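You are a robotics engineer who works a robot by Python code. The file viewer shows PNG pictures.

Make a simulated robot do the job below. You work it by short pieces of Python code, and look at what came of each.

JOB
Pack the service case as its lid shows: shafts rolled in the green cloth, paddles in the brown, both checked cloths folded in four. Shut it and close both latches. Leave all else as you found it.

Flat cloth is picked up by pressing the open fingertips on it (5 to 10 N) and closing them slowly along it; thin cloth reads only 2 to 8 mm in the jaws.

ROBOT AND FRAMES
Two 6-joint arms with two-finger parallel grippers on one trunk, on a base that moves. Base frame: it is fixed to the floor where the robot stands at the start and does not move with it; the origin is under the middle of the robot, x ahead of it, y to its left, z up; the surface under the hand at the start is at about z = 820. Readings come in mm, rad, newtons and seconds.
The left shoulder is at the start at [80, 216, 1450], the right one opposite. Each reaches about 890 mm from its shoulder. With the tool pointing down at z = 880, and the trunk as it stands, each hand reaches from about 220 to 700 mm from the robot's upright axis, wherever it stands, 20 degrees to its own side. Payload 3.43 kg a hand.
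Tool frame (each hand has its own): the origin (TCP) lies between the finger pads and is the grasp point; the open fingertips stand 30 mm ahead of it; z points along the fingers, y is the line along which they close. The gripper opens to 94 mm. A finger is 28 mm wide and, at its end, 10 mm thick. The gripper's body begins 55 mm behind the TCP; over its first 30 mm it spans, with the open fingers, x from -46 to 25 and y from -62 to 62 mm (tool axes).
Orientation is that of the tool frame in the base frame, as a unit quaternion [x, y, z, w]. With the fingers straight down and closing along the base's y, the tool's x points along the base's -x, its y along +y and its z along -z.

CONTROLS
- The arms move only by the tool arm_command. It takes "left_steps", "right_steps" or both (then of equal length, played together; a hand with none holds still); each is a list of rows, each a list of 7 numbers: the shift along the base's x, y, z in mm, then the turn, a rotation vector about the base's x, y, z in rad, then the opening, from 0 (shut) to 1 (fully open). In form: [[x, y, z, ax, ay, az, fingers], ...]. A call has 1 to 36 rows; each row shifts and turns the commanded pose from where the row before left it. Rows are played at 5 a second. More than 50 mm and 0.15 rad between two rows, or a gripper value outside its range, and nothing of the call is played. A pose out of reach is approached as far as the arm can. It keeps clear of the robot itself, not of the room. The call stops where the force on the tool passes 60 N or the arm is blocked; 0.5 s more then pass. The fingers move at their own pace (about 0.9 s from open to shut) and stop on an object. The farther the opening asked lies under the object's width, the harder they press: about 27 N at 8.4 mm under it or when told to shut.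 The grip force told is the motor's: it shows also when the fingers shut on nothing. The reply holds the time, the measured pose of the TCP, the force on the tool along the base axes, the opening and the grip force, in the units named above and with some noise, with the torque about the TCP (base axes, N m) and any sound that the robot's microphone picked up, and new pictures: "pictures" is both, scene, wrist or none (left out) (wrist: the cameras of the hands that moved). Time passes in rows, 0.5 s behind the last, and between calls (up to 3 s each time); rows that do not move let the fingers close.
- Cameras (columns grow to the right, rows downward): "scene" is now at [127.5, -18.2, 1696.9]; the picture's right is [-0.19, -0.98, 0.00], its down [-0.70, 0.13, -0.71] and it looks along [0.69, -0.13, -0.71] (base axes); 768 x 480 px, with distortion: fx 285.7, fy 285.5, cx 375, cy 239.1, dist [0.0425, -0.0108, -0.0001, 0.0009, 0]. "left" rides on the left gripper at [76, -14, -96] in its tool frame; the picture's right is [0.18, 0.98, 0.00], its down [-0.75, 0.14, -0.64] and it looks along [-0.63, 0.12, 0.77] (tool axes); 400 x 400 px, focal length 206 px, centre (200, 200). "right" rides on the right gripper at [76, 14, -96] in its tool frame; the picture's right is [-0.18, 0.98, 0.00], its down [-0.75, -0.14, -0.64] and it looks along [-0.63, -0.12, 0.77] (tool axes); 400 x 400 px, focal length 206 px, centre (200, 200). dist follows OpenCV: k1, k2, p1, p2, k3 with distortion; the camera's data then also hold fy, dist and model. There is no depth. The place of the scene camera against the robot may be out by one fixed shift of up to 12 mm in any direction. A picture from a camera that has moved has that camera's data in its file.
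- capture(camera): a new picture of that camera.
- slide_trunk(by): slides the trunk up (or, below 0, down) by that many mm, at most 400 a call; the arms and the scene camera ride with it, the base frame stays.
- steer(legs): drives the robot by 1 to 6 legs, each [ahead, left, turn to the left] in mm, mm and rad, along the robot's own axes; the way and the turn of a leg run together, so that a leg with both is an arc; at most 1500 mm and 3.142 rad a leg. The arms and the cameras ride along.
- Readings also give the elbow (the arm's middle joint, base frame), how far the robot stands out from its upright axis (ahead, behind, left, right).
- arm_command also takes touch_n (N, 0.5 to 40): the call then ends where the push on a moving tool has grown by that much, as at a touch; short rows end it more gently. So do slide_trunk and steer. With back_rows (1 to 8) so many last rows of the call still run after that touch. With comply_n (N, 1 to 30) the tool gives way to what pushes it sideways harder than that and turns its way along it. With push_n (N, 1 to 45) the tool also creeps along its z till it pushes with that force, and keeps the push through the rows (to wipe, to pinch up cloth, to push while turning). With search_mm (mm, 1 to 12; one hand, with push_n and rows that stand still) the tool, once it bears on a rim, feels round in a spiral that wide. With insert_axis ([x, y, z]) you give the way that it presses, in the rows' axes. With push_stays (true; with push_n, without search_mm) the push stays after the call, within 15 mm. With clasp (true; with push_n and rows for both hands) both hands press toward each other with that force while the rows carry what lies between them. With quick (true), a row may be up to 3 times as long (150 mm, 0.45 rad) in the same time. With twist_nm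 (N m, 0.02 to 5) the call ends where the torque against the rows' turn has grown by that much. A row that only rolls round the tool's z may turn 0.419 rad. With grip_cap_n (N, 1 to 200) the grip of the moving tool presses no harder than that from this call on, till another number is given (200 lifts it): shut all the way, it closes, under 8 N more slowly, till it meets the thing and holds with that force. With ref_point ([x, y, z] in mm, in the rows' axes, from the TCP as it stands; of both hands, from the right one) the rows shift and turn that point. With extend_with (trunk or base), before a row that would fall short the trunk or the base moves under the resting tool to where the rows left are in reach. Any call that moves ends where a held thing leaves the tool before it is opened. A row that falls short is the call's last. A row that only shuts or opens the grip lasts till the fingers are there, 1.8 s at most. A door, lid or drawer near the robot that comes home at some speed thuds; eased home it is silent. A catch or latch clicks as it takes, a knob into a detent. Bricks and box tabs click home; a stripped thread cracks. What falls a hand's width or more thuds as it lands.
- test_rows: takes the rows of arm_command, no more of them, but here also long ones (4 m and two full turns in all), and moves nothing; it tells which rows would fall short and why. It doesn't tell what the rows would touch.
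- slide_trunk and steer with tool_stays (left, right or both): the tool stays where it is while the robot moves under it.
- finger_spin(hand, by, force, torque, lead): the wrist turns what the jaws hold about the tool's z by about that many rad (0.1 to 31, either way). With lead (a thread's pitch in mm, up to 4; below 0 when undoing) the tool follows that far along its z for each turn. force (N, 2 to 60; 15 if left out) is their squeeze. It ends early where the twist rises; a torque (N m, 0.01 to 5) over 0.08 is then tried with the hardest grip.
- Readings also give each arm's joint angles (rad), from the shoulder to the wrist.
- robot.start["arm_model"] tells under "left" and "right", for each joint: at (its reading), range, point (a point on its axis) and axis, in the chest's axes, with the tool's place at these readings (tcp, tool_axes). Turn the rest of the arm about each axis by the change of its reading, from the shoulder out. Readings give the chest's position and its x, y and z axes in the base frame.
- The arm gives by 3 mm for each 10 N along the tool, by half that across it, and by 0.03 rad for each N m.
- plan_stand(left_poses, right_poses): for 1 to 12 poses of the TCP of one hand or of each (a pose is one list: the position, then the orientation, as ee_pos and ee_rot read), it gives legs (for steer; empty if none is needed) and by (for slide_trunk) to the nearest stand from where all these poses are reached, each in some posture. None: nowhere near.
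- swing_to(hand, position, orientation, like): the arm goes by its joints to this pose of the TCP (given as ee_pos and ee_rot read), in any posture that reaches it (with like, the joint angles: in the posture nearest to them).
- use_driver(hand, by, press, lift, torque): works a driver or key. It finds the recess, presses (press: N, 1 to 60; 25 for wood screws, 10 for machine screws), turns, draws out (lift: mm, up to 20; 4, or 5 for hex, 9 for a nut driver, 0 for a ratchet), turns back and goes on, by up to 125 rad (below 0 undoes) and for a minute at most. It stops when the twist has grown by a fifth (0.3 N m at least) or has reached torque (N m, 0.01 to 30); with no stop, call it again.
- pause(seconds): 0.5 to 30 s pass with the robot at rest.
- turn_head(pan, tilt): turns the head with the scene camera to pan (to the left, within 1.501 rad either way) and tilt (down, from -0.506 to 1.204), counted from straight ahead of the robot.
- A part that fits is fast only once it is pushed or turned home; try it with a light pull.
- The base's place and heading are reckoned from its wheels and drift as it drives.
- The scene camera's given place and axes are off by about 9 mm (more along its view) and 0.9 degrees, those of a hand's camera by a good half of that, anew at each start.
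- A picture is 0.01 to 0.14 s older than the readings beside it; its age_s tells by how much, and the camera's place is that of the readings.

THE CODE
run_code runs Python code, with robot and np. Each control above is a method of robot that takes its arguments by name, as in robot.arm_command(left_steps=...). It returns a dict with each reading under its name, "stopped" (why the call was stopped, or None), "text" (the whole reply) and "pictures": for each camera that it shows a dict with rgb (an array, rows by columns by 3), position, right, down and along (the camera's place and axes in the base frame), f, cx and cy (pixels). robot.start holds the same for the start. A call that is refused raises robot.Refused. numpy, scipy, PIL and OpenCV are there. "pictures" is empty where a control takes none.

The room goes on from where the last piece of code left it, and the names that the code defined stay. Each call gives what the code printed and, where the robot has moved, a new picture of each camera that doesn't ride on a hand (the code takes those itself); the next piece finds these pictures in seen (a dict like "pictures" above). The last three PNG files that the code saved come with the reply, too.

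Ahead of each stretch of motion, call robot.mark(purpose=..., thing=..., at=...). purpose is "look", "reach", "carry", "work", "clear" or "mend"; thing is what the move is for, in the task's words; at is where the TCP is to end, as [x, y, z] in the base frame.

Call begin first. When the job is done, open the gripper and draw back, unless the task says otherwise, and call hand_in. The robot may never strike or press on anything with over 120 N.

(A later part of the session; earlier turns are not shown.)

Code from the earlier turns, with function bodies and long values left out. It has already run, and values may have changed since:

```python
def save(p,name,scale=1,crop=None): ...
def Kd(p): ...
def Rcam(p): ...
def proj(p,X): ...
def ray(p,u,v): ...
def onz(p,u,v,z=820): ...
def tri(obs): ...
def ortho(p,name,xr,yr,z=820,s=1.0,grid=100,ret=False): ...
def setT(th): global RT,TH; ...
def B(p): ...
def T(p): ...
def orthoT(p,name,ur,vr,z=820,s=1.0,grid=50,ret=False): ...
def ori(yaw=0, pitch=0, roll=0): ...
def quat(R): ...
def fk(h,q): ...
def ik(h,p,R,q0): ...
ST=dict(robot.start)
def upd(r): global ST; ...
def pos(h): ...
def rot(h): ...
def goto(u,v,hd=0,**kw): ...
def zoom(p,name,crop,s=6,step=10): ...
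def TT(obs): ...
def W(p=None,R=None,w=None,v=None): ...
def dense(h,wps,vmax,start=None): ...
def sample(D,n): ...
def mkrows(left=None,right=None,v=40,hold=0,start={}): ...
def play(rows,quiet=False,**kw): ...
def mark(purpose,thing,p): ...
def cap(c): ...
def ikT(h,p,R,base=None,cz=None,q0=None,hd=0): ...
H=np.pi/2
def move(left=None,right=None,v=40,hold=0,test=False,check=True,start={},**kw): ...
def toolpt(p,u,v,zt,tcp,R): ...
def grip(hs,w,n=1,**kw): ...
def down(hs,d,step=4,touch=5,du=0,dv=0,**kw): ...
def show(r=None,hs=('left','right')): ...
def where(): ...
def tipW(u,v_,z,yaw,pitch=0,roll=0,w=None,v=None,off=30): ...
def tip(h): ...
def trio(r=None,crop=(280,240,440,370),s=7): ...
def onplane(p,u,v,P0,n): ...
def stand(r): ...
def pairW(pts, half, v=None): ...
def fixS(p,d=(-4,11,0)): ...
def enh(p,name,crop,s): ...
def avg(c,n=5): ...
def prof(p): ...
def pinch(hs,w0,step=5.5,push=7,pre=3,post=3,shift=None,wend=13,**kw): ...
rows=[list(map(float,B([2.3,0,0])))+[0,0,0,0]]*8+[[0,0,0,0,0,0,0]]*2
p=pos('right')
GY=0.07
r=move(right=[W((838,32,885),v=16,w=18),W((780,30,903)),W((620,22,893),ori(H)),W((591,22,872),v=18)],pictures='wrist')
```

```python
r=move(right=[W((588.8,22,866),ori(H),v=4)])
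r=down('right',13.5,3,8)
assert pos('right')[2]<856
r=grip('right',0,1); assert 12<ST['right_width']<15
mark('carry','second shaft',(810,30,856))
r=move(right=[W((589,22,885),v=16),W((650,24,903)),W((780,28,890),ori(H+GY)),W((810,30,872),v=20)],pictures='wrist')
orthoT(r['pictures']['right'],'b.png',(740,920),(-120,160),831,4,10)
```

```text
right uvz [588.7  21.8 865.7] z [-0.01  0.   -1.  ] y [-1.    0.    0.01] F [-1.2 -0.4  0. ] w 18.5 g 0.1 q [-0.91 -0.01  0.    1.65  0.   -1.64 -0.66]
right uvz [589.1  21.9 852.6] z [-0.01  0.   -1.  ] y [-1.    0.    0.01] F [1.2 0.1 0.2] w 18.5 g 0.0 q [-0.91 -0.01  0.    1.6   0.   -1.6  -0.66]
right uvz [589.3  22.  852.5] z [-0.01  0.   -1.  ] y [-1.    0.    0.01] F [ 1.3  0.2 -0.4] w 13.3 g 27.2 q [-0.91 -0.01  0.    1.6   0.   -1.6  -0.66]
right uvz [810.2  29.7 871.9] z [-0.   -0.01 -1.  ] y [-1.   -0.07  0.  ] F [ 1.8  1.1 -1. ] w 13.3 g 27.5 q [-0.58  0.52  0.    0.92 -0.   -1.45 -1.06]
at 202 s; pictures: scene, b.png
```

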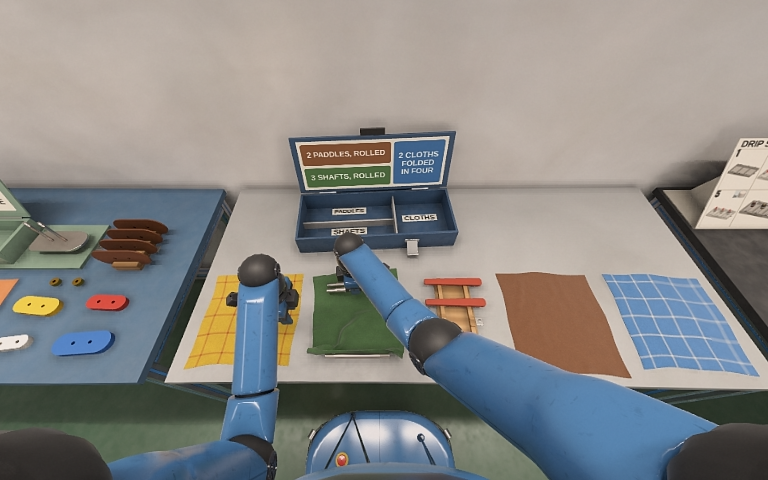

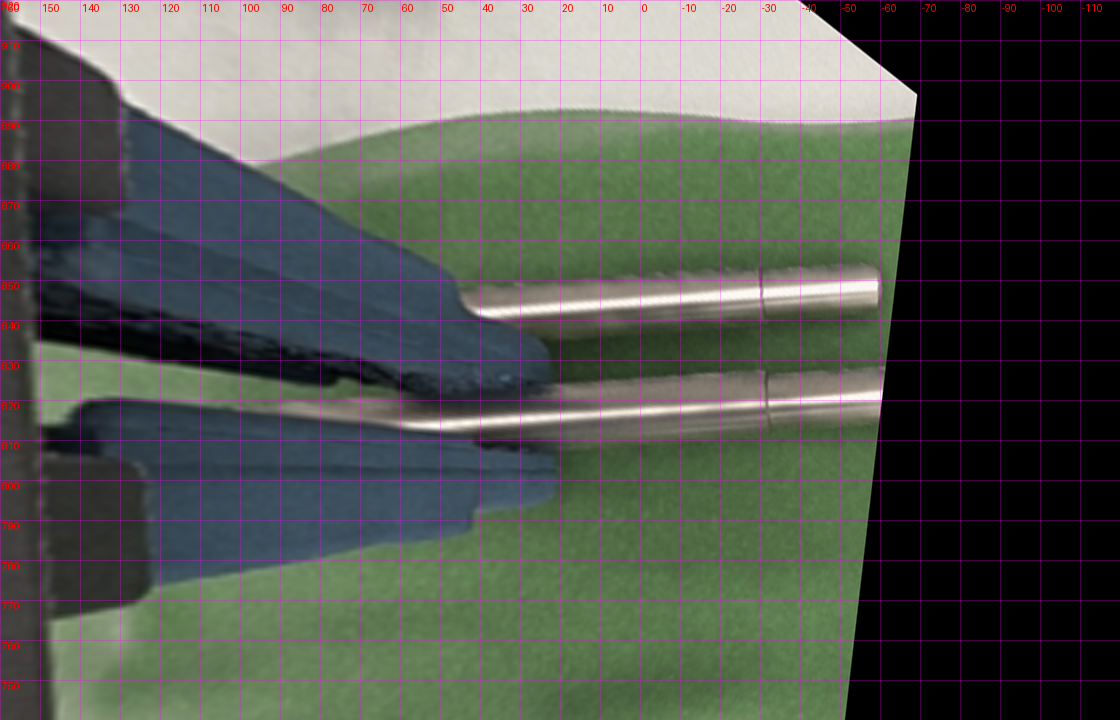

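```python
r=move(right=[W((810,30,855),ori(H+GY),v=7)])
grip('right',18,2)
mark('reach','third shaft',(616,22,853))
r=move(right=[W((810,30,885),v=16,w=18),W((760,28,903)),W((640,22,893),ori(H)),W((616,22,872),v=18)],pictures='wrist')
orthoT(r['pictures']['right'],'b.png',(540,680),(-90,120),829,5,10)
```

```text
right uvz [809.   30.3 855.2] z [ 0.01  0.   -1.  ] y [-1.   -0.07 -0.01] F [ 1.3  1.5 -0.6] w 13.3 g 26.7 q [-0.58  0.53  0.    0.85  0.   -1.38 -1.06]
right uvz [809.5  30.4 854.8] z [ 0.01  0.   -1.  ] y [-1.   -0.07 -0.01] F [1.  0.2 1.2] w 18.5 g 0.0 q [-0.58  0.53  0.    0.84  0.   -1.37 -1.06]
right uvz [615.6  21.8 872.3] z [-0. -0. -1.] y [-1.  0.  0.] F [ 2.3  0.6 -0.5] w 18.5 g 0.1 q [-0.85  0.04  0.    1.61  0.   -1.66 -0.72]
at 206 s; pictures: scene, b.png
```

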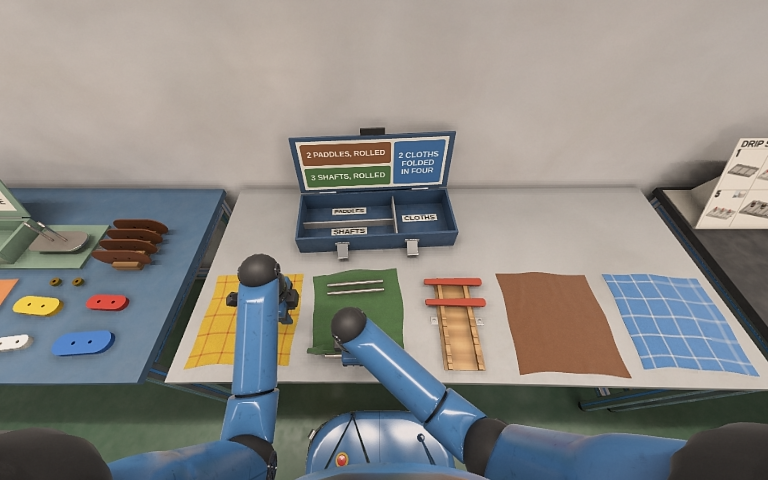

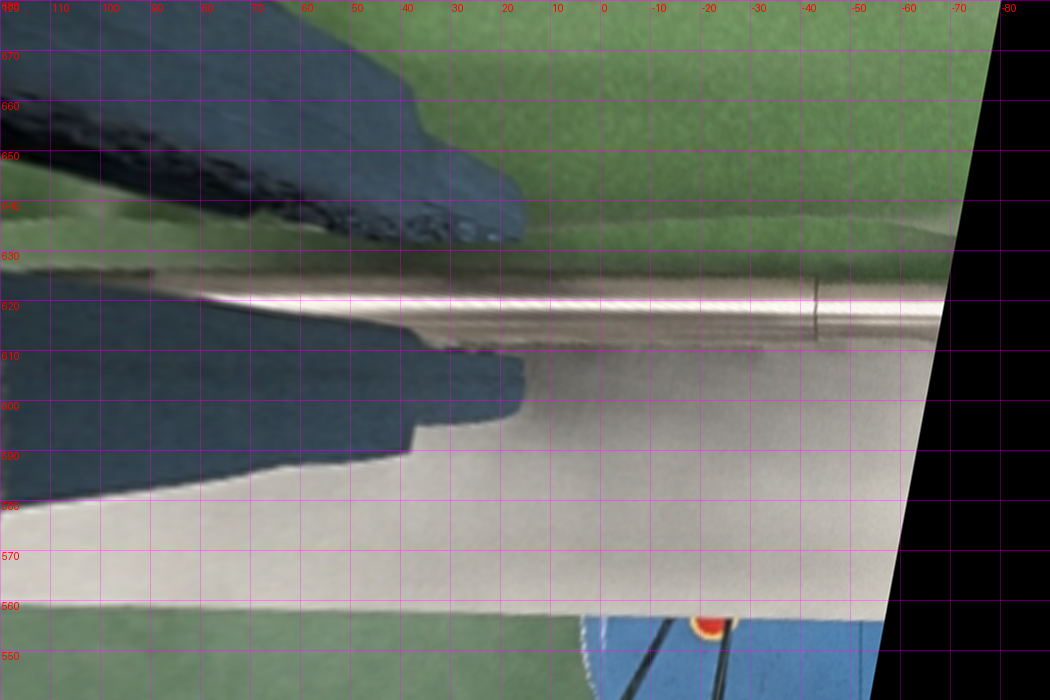

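```python
r=move(right=[W((614.2,22,866),ori(H),v=4)])
r=down('right',12.5,3,8)
assert pos('right')[2]<857
r=grip('right',0,1)
mark('carry','third shaft',(782,28,856))
r=move(right=[W((614,22,887),v=14)],pictures='wrist')
zoom(r['pictures']['right'],'a.png',(0,0,400,280),3,20)
```

```text
right uvz [614.6  22.4 866.4] z [-0. -0. -1.] y [-1.  0.  0.] F [1.2 0.2 0.8] w 18.5 g 0.0 q [-0.86  0.04  0.    1.59  0.   -1.64 -0.72]
right uvz [614.8  22.5 853.6] z [-0. -0. -1.] y [-1.  0.  0.] F [-0.2  1.2 -1. ] w 18.5 g 0.1 q [-0.86  0.04  0.    1.55  0.   -1.6  -0.72]
right uvz [614.9  22.5 853.5] z [-0. -0. -1.] y [-1.  0.  0.] F [ 0.7  0.3 -0.6] w 13.3 g 26.7 q [-0.86  0.04  0.    1.55  0.   -1.6  -0.72]
right uvz [613.7  21.3 887.2] z [-0. -0. -1.] y [-1.  0.  0.] F [ 0.7  0.3 -4.3] w 13.3 g 26.5 q [-0.86  0.03  0.    1.66  0.   -1.7  -0.72]
at 210 s; pictures: scene, a.png
```

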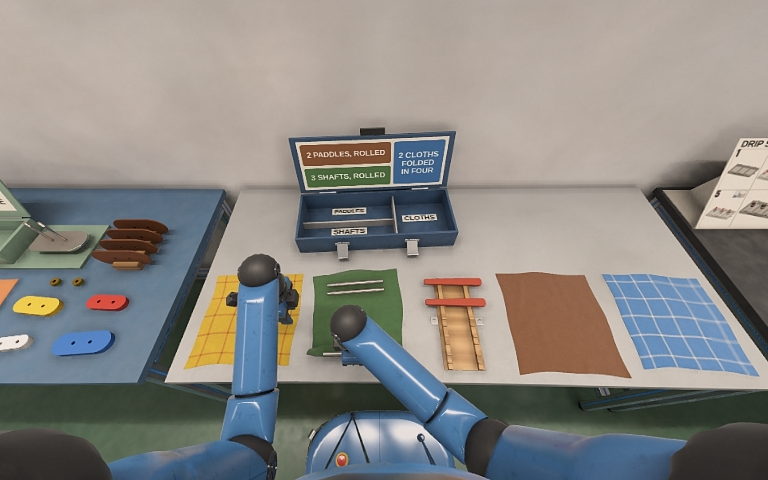

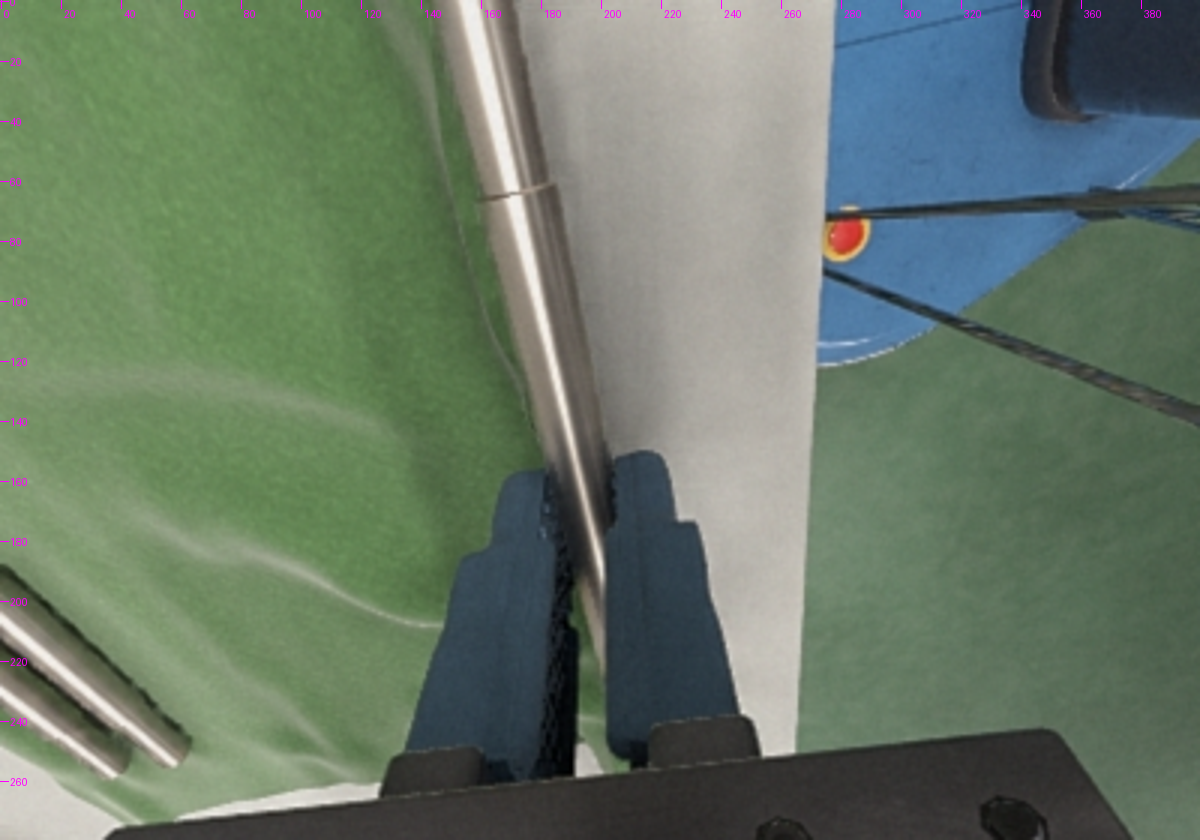

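```python
r=move(right=[W((660,24,897)),W((755,27,888),ori(H+GY)),W((781,29,870),v=20),W((781,29,856),v=7)])
grip('right',18,2)
mark('work','shafts: push them together',(809,30,857))
r=move(right=[W((781,29,876),v=12,w=18),W((797,30,881),w=60,v=8),W((810,31,878),w=94,v=6),W((810,31,866),ori(H+GY),v=10)],pictures='wrist')
orthoT(r['pictures']['right'],'b.png',(740,920),(-120,160),831,4,10)
```

```text
right uvz [780.8  29.4 856. ] z [ 0.  0. -1.] y [-1.   -0.07 -0.  ] F [-0.2 -0.  -2.4] w 13.3 g 26.6 q [-0.61  0.44  0.    1.02  0.   -1.44 -1.03]
right uvz [780.9  29.5 855.8] z [ 0.  0. -1.] y [-1.   -0.07 -0.  ] F [ 0.6 -0.7  0.1] w 18.5 g 0.1 q [-0.61  0.44  0.    1.01  0.   -1.44 -1.03]
right uvz [810.5  30.7 866.4] z [-0.01  0.01 -1.  ] y [-1.   -0.07  0.01] F [-0.   0.9 -0.7] w 93.4 g 0.0 q [-0.58  0.53  0.    0.89  0.01 -1.42 -1.07]
at 216 s; pictures: scene, b.png
```

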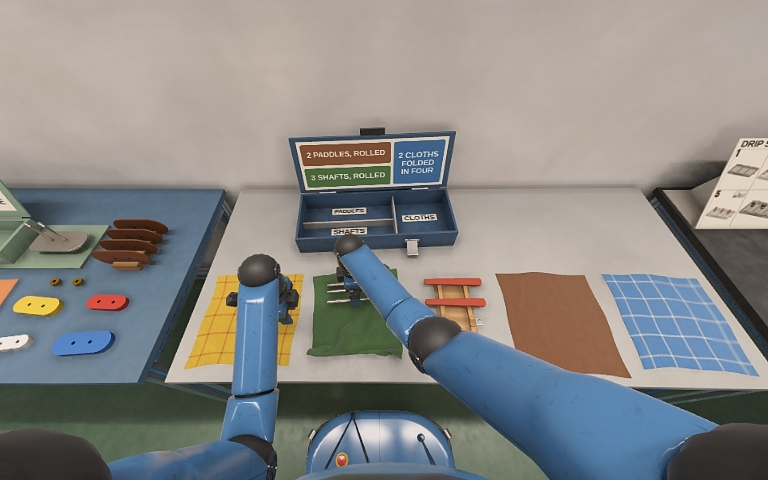

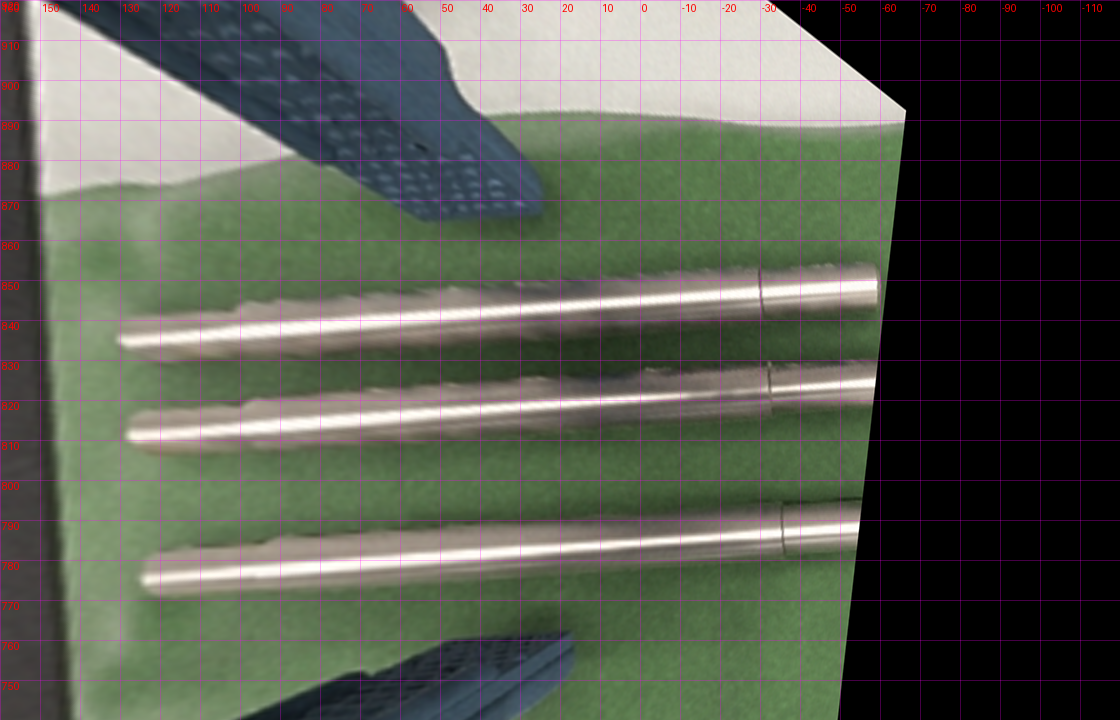

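```python
r=move(right=[W((807,31,857),v=6)])
r=play({'right_steps':[[0,0,0,0,0,0,w/94] for w in np.linspace(88,43,10)]})
mark('reach','green cloth: far edge',(885,-45,855))
r=move(right=[W((807,31,862),w=49,v=4),W((809,29,884),v=15,w=49),W((868,-35,886),w=34),W((885,-48,868),ori(H),v=15,w=34)],
       left=[W((790,175,925),w=34),W((855,125,890),ori(-H+0.12)),W((870,120,868),ori(-H+0.15),v=15,w=34)],v=22,pictures='wrist')
orthoT(r['pictures']['right'],'a.png',(760,940),(-130,90),824,4,10)
orthoT(r['pictures']['left'],'b.png',(760,940),(-10,210),824,4,10)
```

```text
right uvz [806.4  30.7 856.6] z [-0.01  0.   -1.  ] y [-1.   -0.07  0.01] F [-0.3  1.4 -0.7] w 93.4 g 0.1 q [-0.58  0.53  0.    0.86  0.   -1.39 -1.06]
right uvz [806.2  31.2 856.6] z [ 0.  0. -1.] y [-1.   -0.07 -0.  ] F [ 0.4  1.6 -1.3] w 42.7 g 0.0 q [-0.59  0.52  0.    0.87  0.   -1.39 -1.06]
left uvz [870.6 120.1 867.7] z [-0. -0. -1.] y [ 0.99  0.14 -0.  ] F [ 0. -2.  1.] w 34.6 g 0.1 q [-0.11  0.44  0.    1.05  0.   -1.49 -1.32]
right uvz [885.7 -48.2 869.1] z [-0.01  0.   -1.  ] y [-1.   -0.    0.01] F [ 0.1  1.3 -1.5] w 33.6 g 0.0 q [-0.39  0.68  0.    0.63  0.   -1.31 -1.19]
at 223 s; pictures: scene, a.png, b.png
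```

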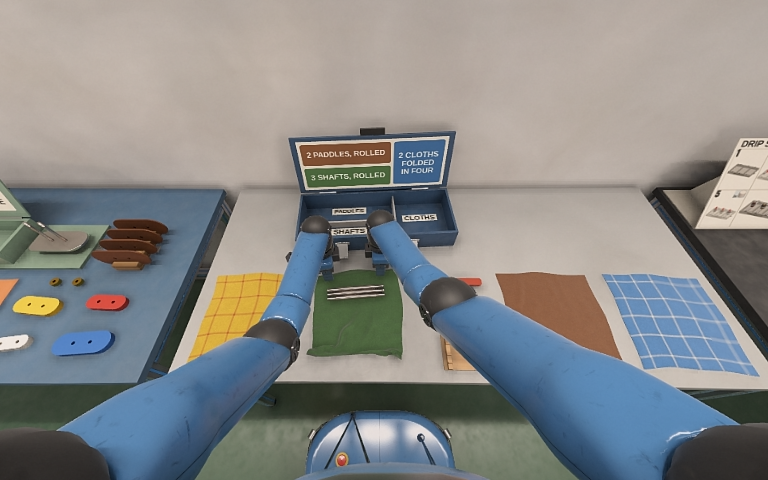

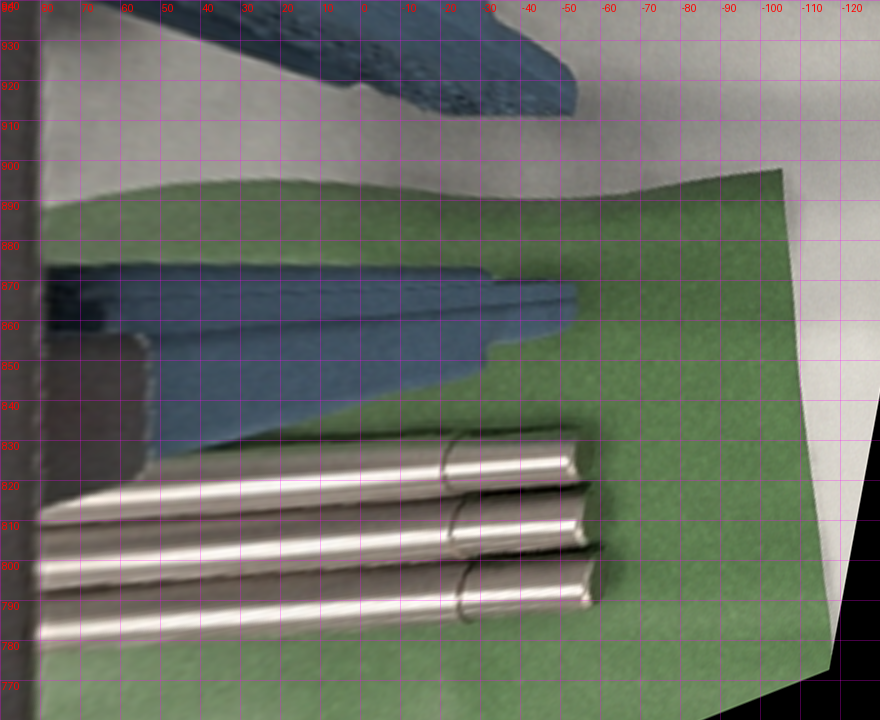

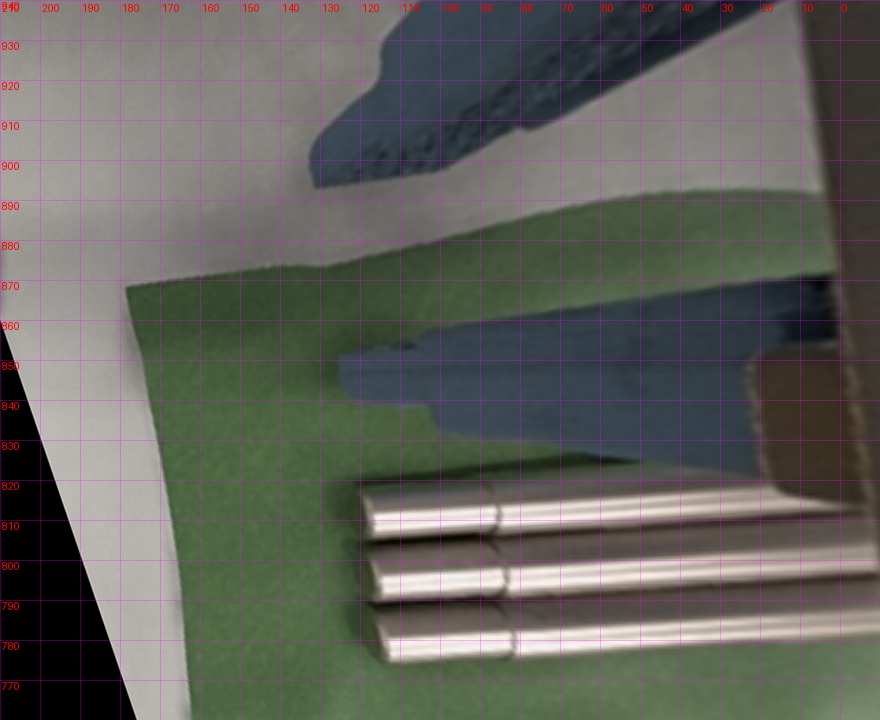

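```python
r=move(right=[W((881,-48,855),ori(H+0.03),w=30)],left=[W((867,120,855),ori(-H+0.13),w=30)],v=8)
mark('work','green cloth: pinch the far edge',(872,-48,852))
r=pinch(['left','right'],30,shift=(-9,0),pictures='wrist')
Ra,La,Sa=trio(r,(270,250,450,390),6)
```

```text
left uvz [866.1 120.2 855.2] z [ 0.01  0.   -1.  ] y [0.99 0.13 0.01] F [ 0.  -3.4 -0.6] w 29.4 g 0.1 q [-0.11  0.43  0.    1.03 -0.   -1.44 -1.32]
right uvz [880.6 -48.2 854.2] z [ 0. -0. -1.] y [-1.   -0.03 -0.  ] F [ 0.4  2.  -0.3] w 29.7 g 0.1 q [-0.39  0.69  0.    0.57  0.   -1.25 -1.21]
left uvz [858.5 119.5 851.2] z [ 0.01 -0.   -1.  ] y [0.99 0.13 0.01] F [ 0.5 -1.3  8.8] w 3.1 g 3.7 q [-0.11  0.41  0.    1.04  0.   -1.44 -1.32]
right uvz [873.3 -47.6 851.2] z [ 0.01  0.   -1.  ] y [-1.   -0.03 -0.01] F [ 0.7 -1.1  7.5] w 2.8 g 5.3 q [-0.4   0.65  0.    0.62  0.   -1.26 -1.2 ]
at 231 s; pictures: scene, a.png, b.png, c.png
```

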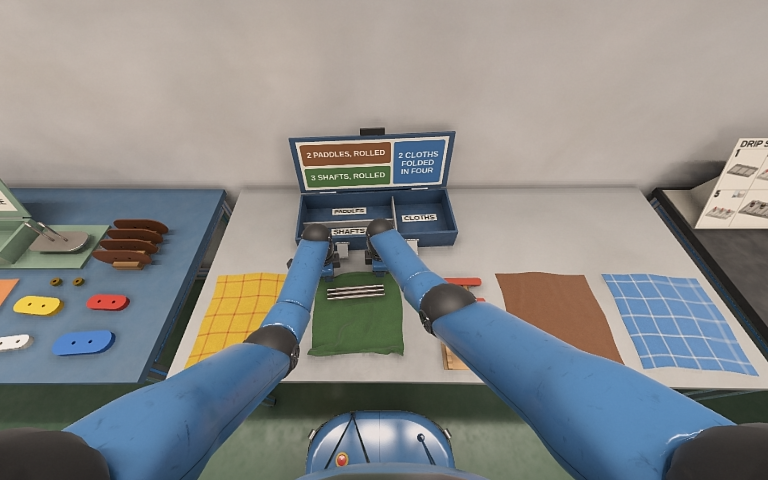

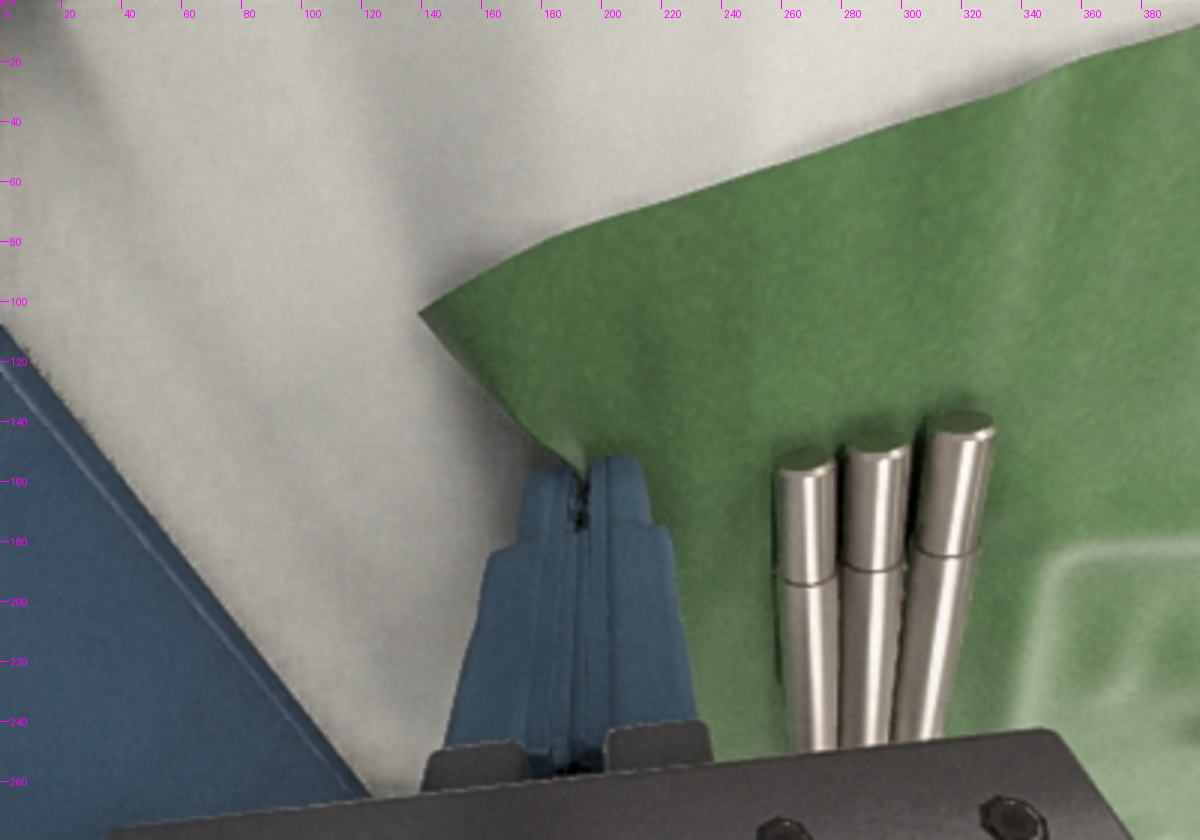

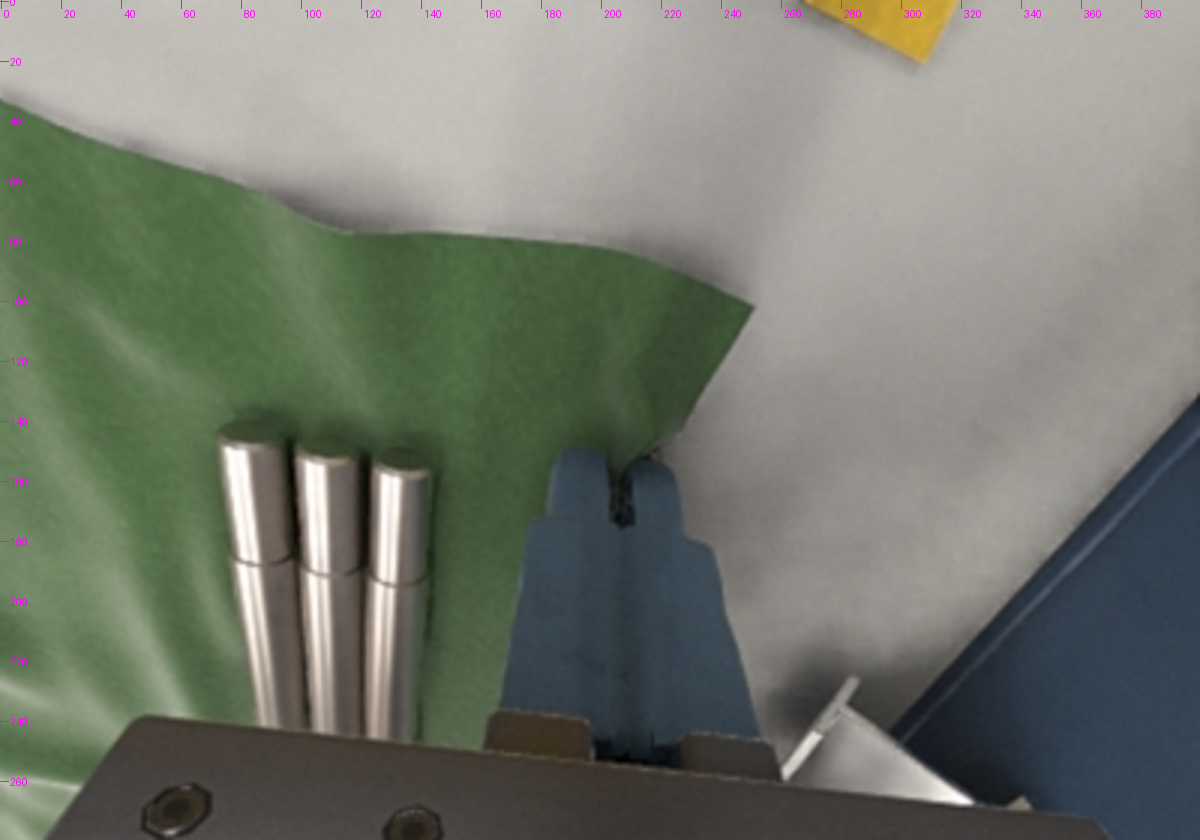

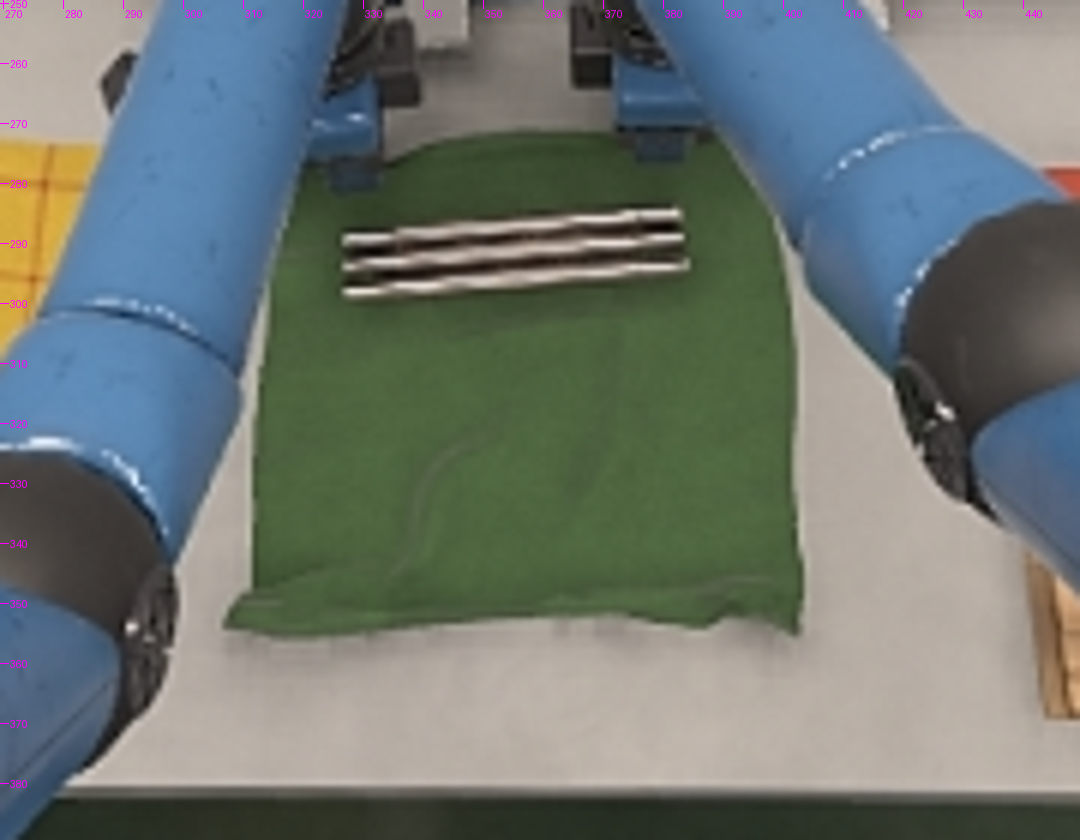

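```python
mark('work','green cloth: fold the edge over the shafts',(765,-48,868))
GY=0.085
r=move(**pairW([(860,36,842,GY,0.03),(843,35,860,GY,0.12),(818,33,864,GY,0.3),(795,31,855,GY,0.45),(776,29,844,GY,0.55,None,8)],84),v=11,pictures='wrist')
Ra,La,Sa=trio(r,(270,250,450,390),6)
```

```text
left uvz [751.7 111.6 866. ] z [ 0.52  0.05 -0.86] y [0.85 0.07 0.52] F [ 0.3 -3.5  0.6] w 1.8 g 27.0 q [-0.26 -0.2   0.    1.74 -0.21 -1.04 -1.16]
right uvz [766.  -56.5 864.9] z [ 0.51  0.04 -0.86] y [-0.85 -0.07 -0.52] F [ 0.6 -0.3 -1.1] w 2.4 g 3.4 q [-0.59 -0.02  0.    1.56 -0.29 -1.08 -0.99]
at 235 s; pictures: scene, a.png, b.png, c.png
```

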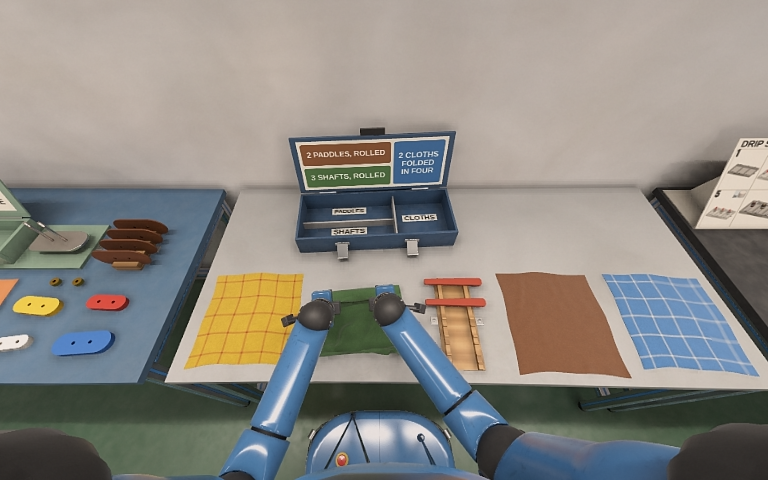

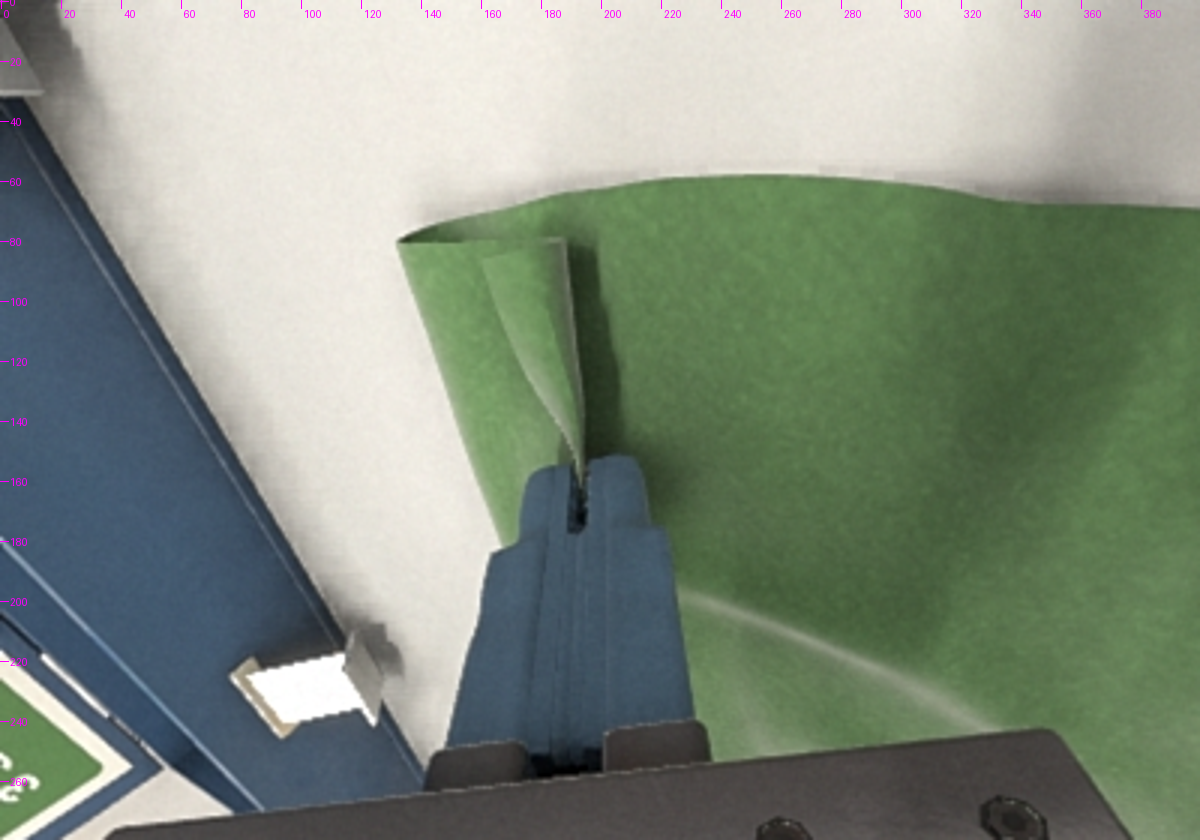

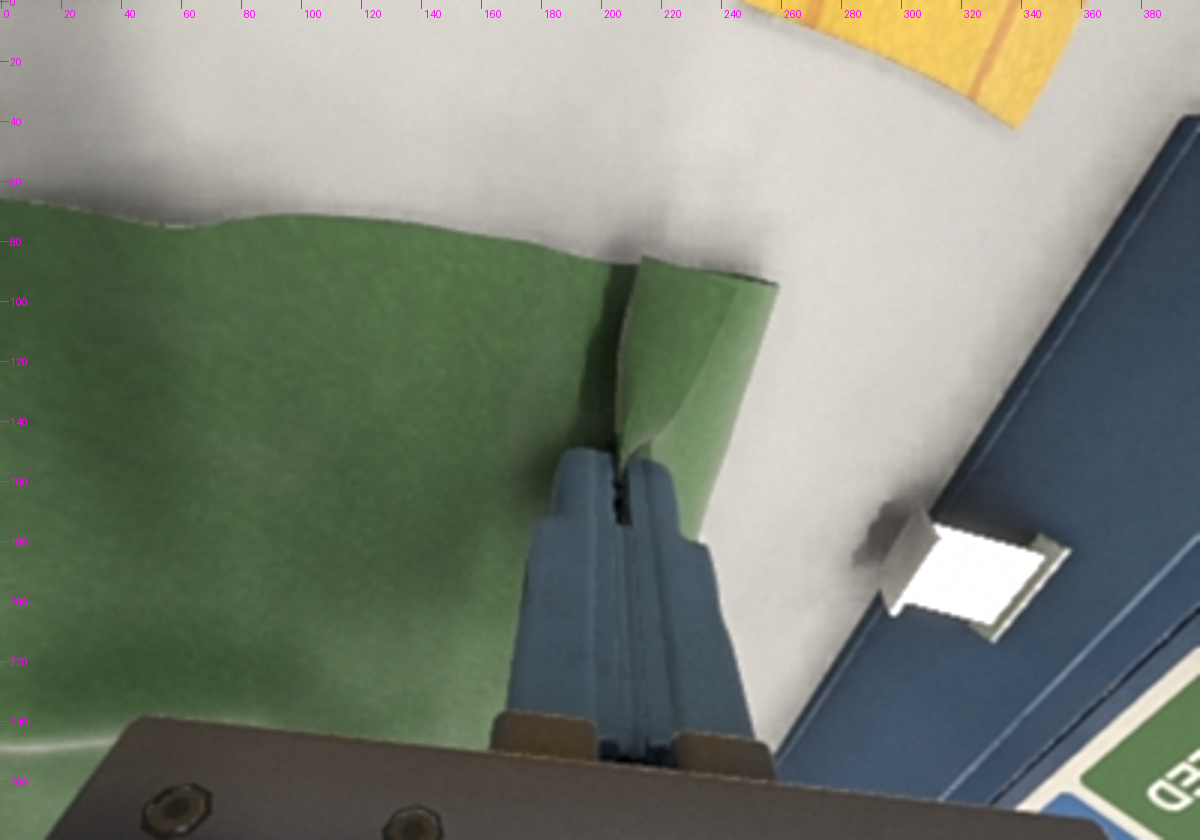

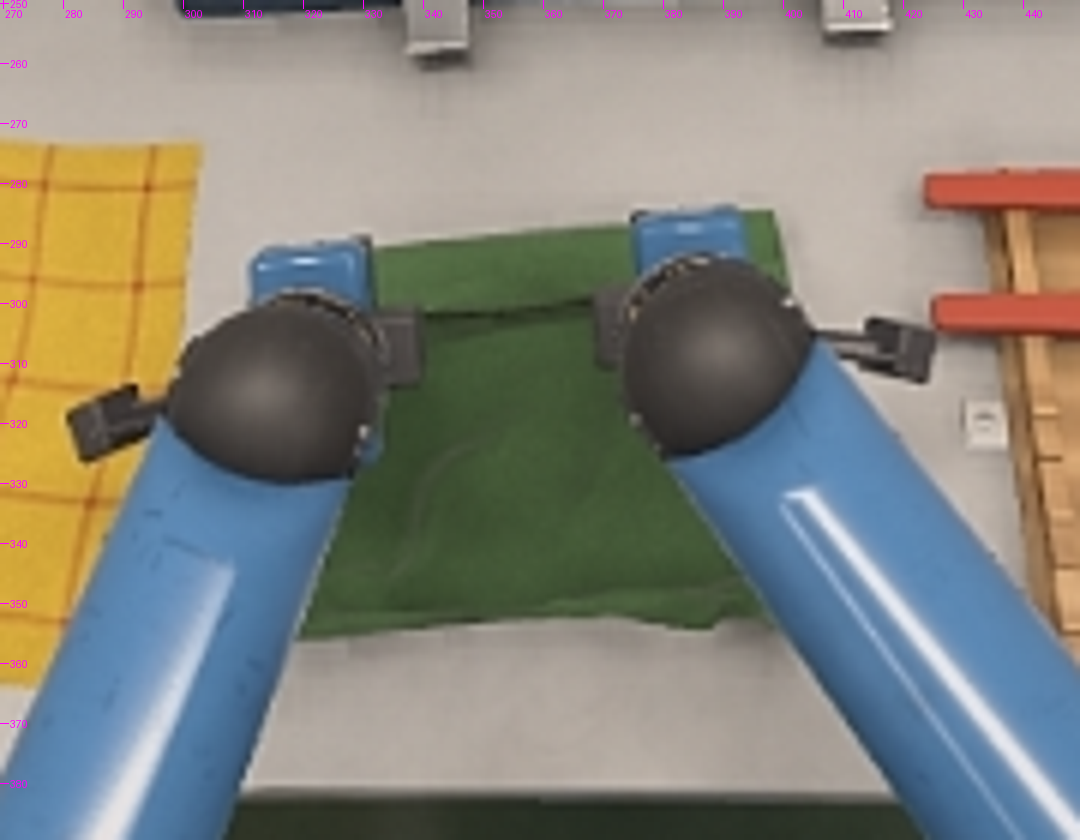

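```python
grip(['left','right'],16,2)
mark('reach','green cloth: near edge',(630,-60,880))
r=move(**pairW([(763,28,838,GY,0.35),(750,27,830,GY,0.08),(738,26,830,GY,0),(728,25,850,GY,0,20),(690,23,868,0.04,0,30,20),(640,20,862,0.03,0,34,20)],84),v=9,pictures='wrist')
Ra,La,Sa=trio(r,(270,250,450,390),6)
```

```text
left uvz [752.  111.6 865.8] z [ 0.52  0.05 -0.86] y [0.85 0.07 0.52] F [-1.7 -4.8  1.3] w 15.7 g 0.1 q [-0.26 -0.2   0.    1.74 -0.21 -1.04 -1.16]
right uvz [766.1 -56.4 864.5] z [ 0.51  0.04 -0.86] y [-0.85 -0.07 -0.52] F [ 0.3  0.6 -1.3] w 16.4 g 0.1 q [-0.59 -0.02  0.    1.56 -0.29 -1.07 -0.99]
left uvz [637.8 104.2 892.3] z [ 0.  0. -1.] y [1.   0.03 0.  ] F [-0.1 -2.2 -1.9] w 33.9 g 0.1 q [-0.26 -0.23  0.    1.94 -0.   -1.72 -1.27]
right uvz [642.4 -64.1 892.1] z [ 0.  0. -1.] y [-1.   -0.03 -0.  ] F [ 1.1  0.8 -1.1] w 33.2 g 0.0 q [-0.62 -0.07  0.    1.8   0.   -1.72 -0.99]
at 239 s; pictures: scene, a.png, b.png, c.png
```

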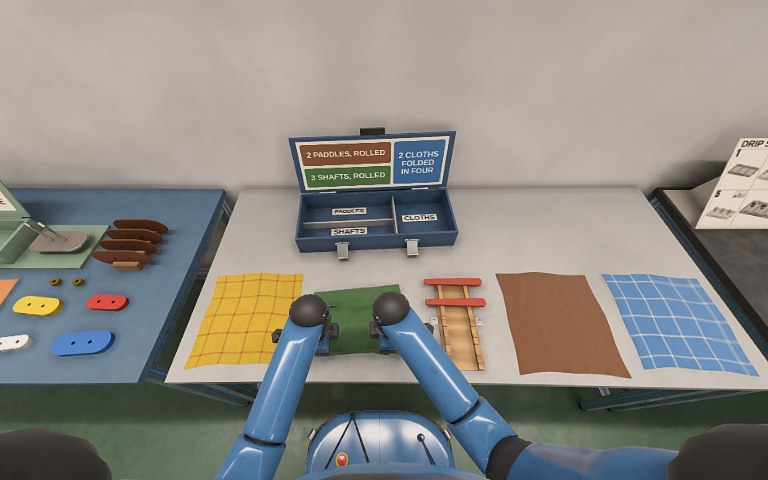

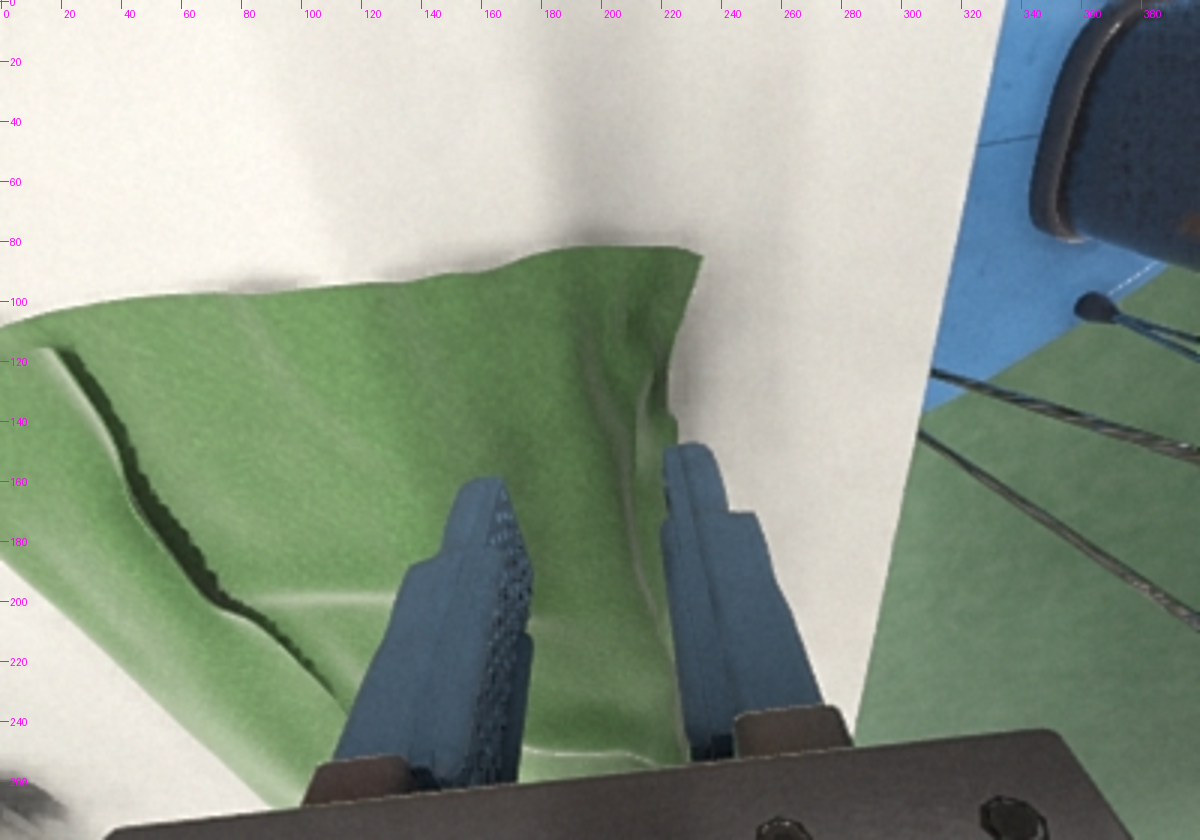

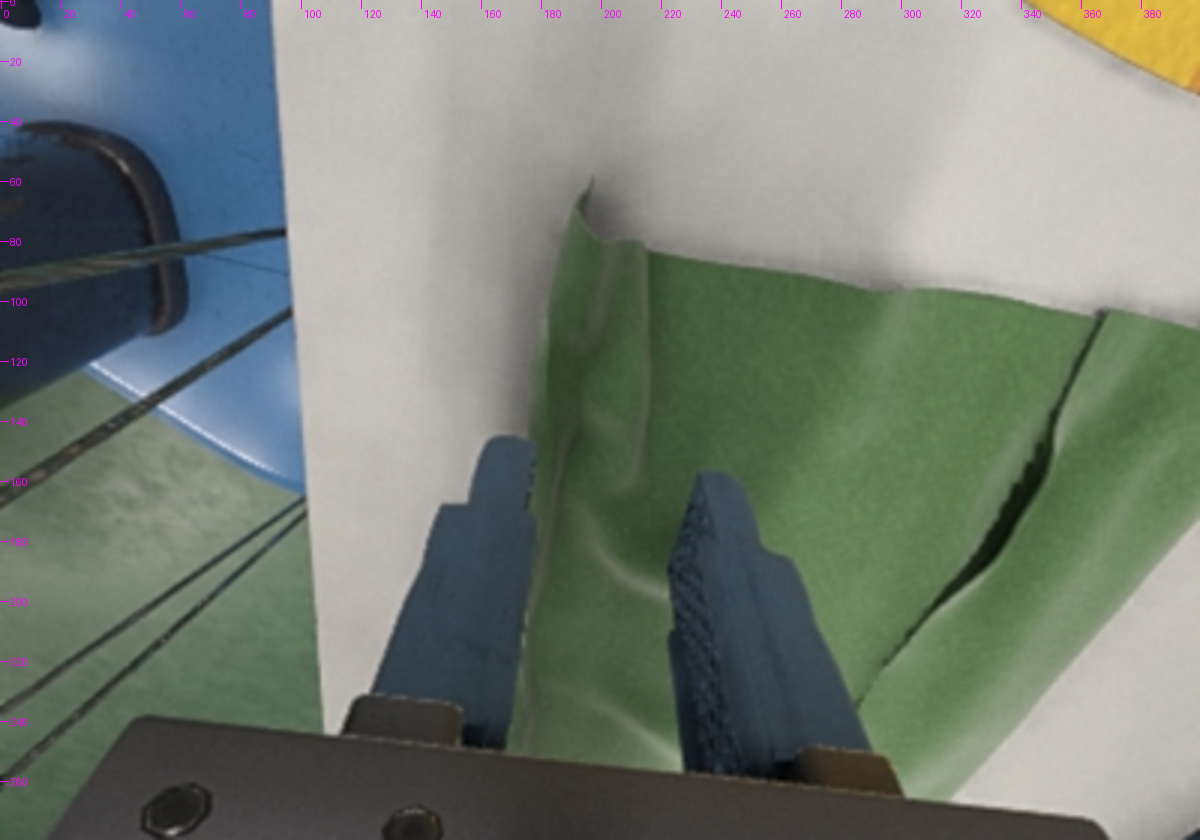

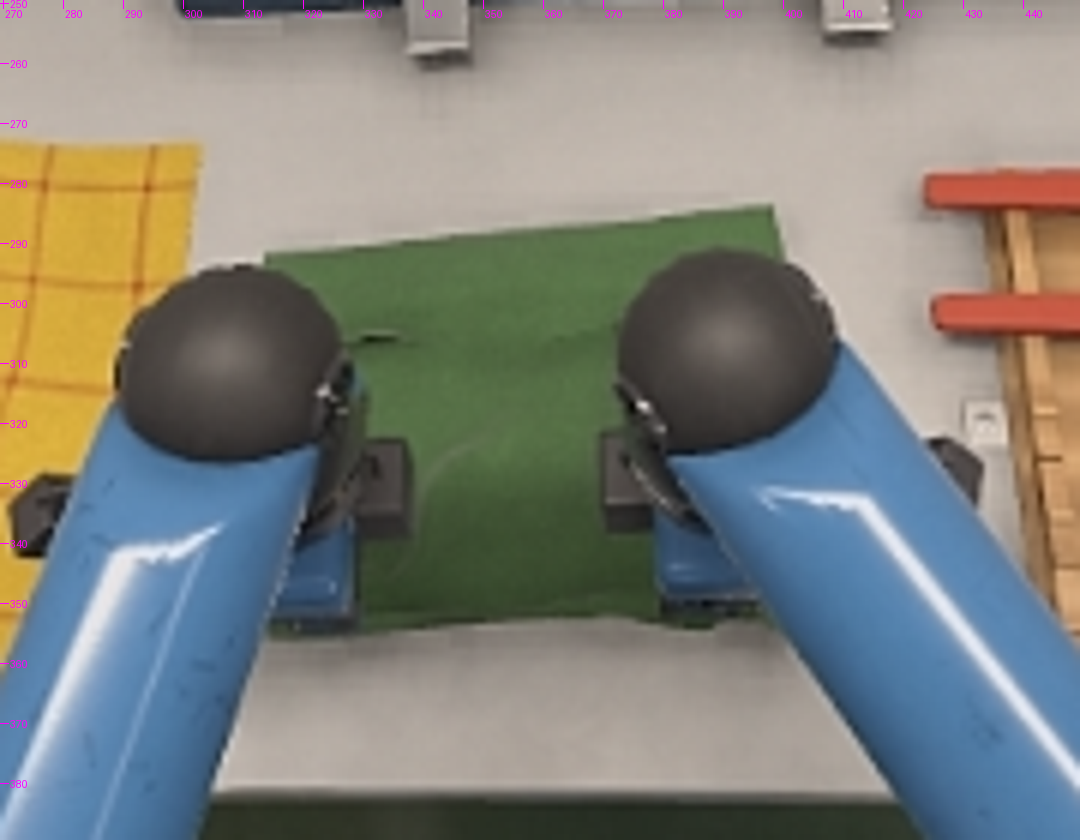

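```python
Ra=avg('right');La=avg('left')
def enh(p,name,crop,s,lo=50,hi=170):
    im=np.asarray(p['rgb']).astype(float)[crop[1]:crop[3],crop[0]:crop[2]]
    im=np.clip((im-lo)*255/(hi-lo),0,255).astype(np.uint8)
    zoom({'rgb':np.pad(im,((crop[1],0),(crop[0],0),(0,0)))},name,crop,s,10)
enh(Ra,'a.png',(160,60,270,260),6,30,190);enh(La,'b.png',(150,45,260,260),6,30,170)
print('R edge',[T(onz(Ra,*uv,825)).round(0)[:2] for uv in [(233,85),(223,120),(225,140),(228,250)]],'bight',[T(onz(Ra,*uv,833)).round(0)[:2] for uv in [(0,187),(90,268)]])
print('L edge',[T(onz(La,*uv,827)).round(0)[:2] for uv in [(197,59),(183,100),(177,140),(170,245),(214,100)]],'bight',[T(onz(La,*uv,833)).round(0)[:2] for uv in [(399,172),(319,263)]])
enh(avg('scene'),'c.png',(300,325,410,365),11,30,150)
```

```text
R edge [array([ 613., -106.]), array([622., -83.]), array([622., -66.]), array([629.,  85.])] bight [array([836., -55.]), array([820.,  87.])]
L edge [array([623., 165.]), array([618., 138.]), array([618., 107.]), array([629., -32.]), array([640., 143.])] bight [array([815., 122.]), array([827., -19.])]
at 239 s; pictures: a.png, b.png, c.png
```

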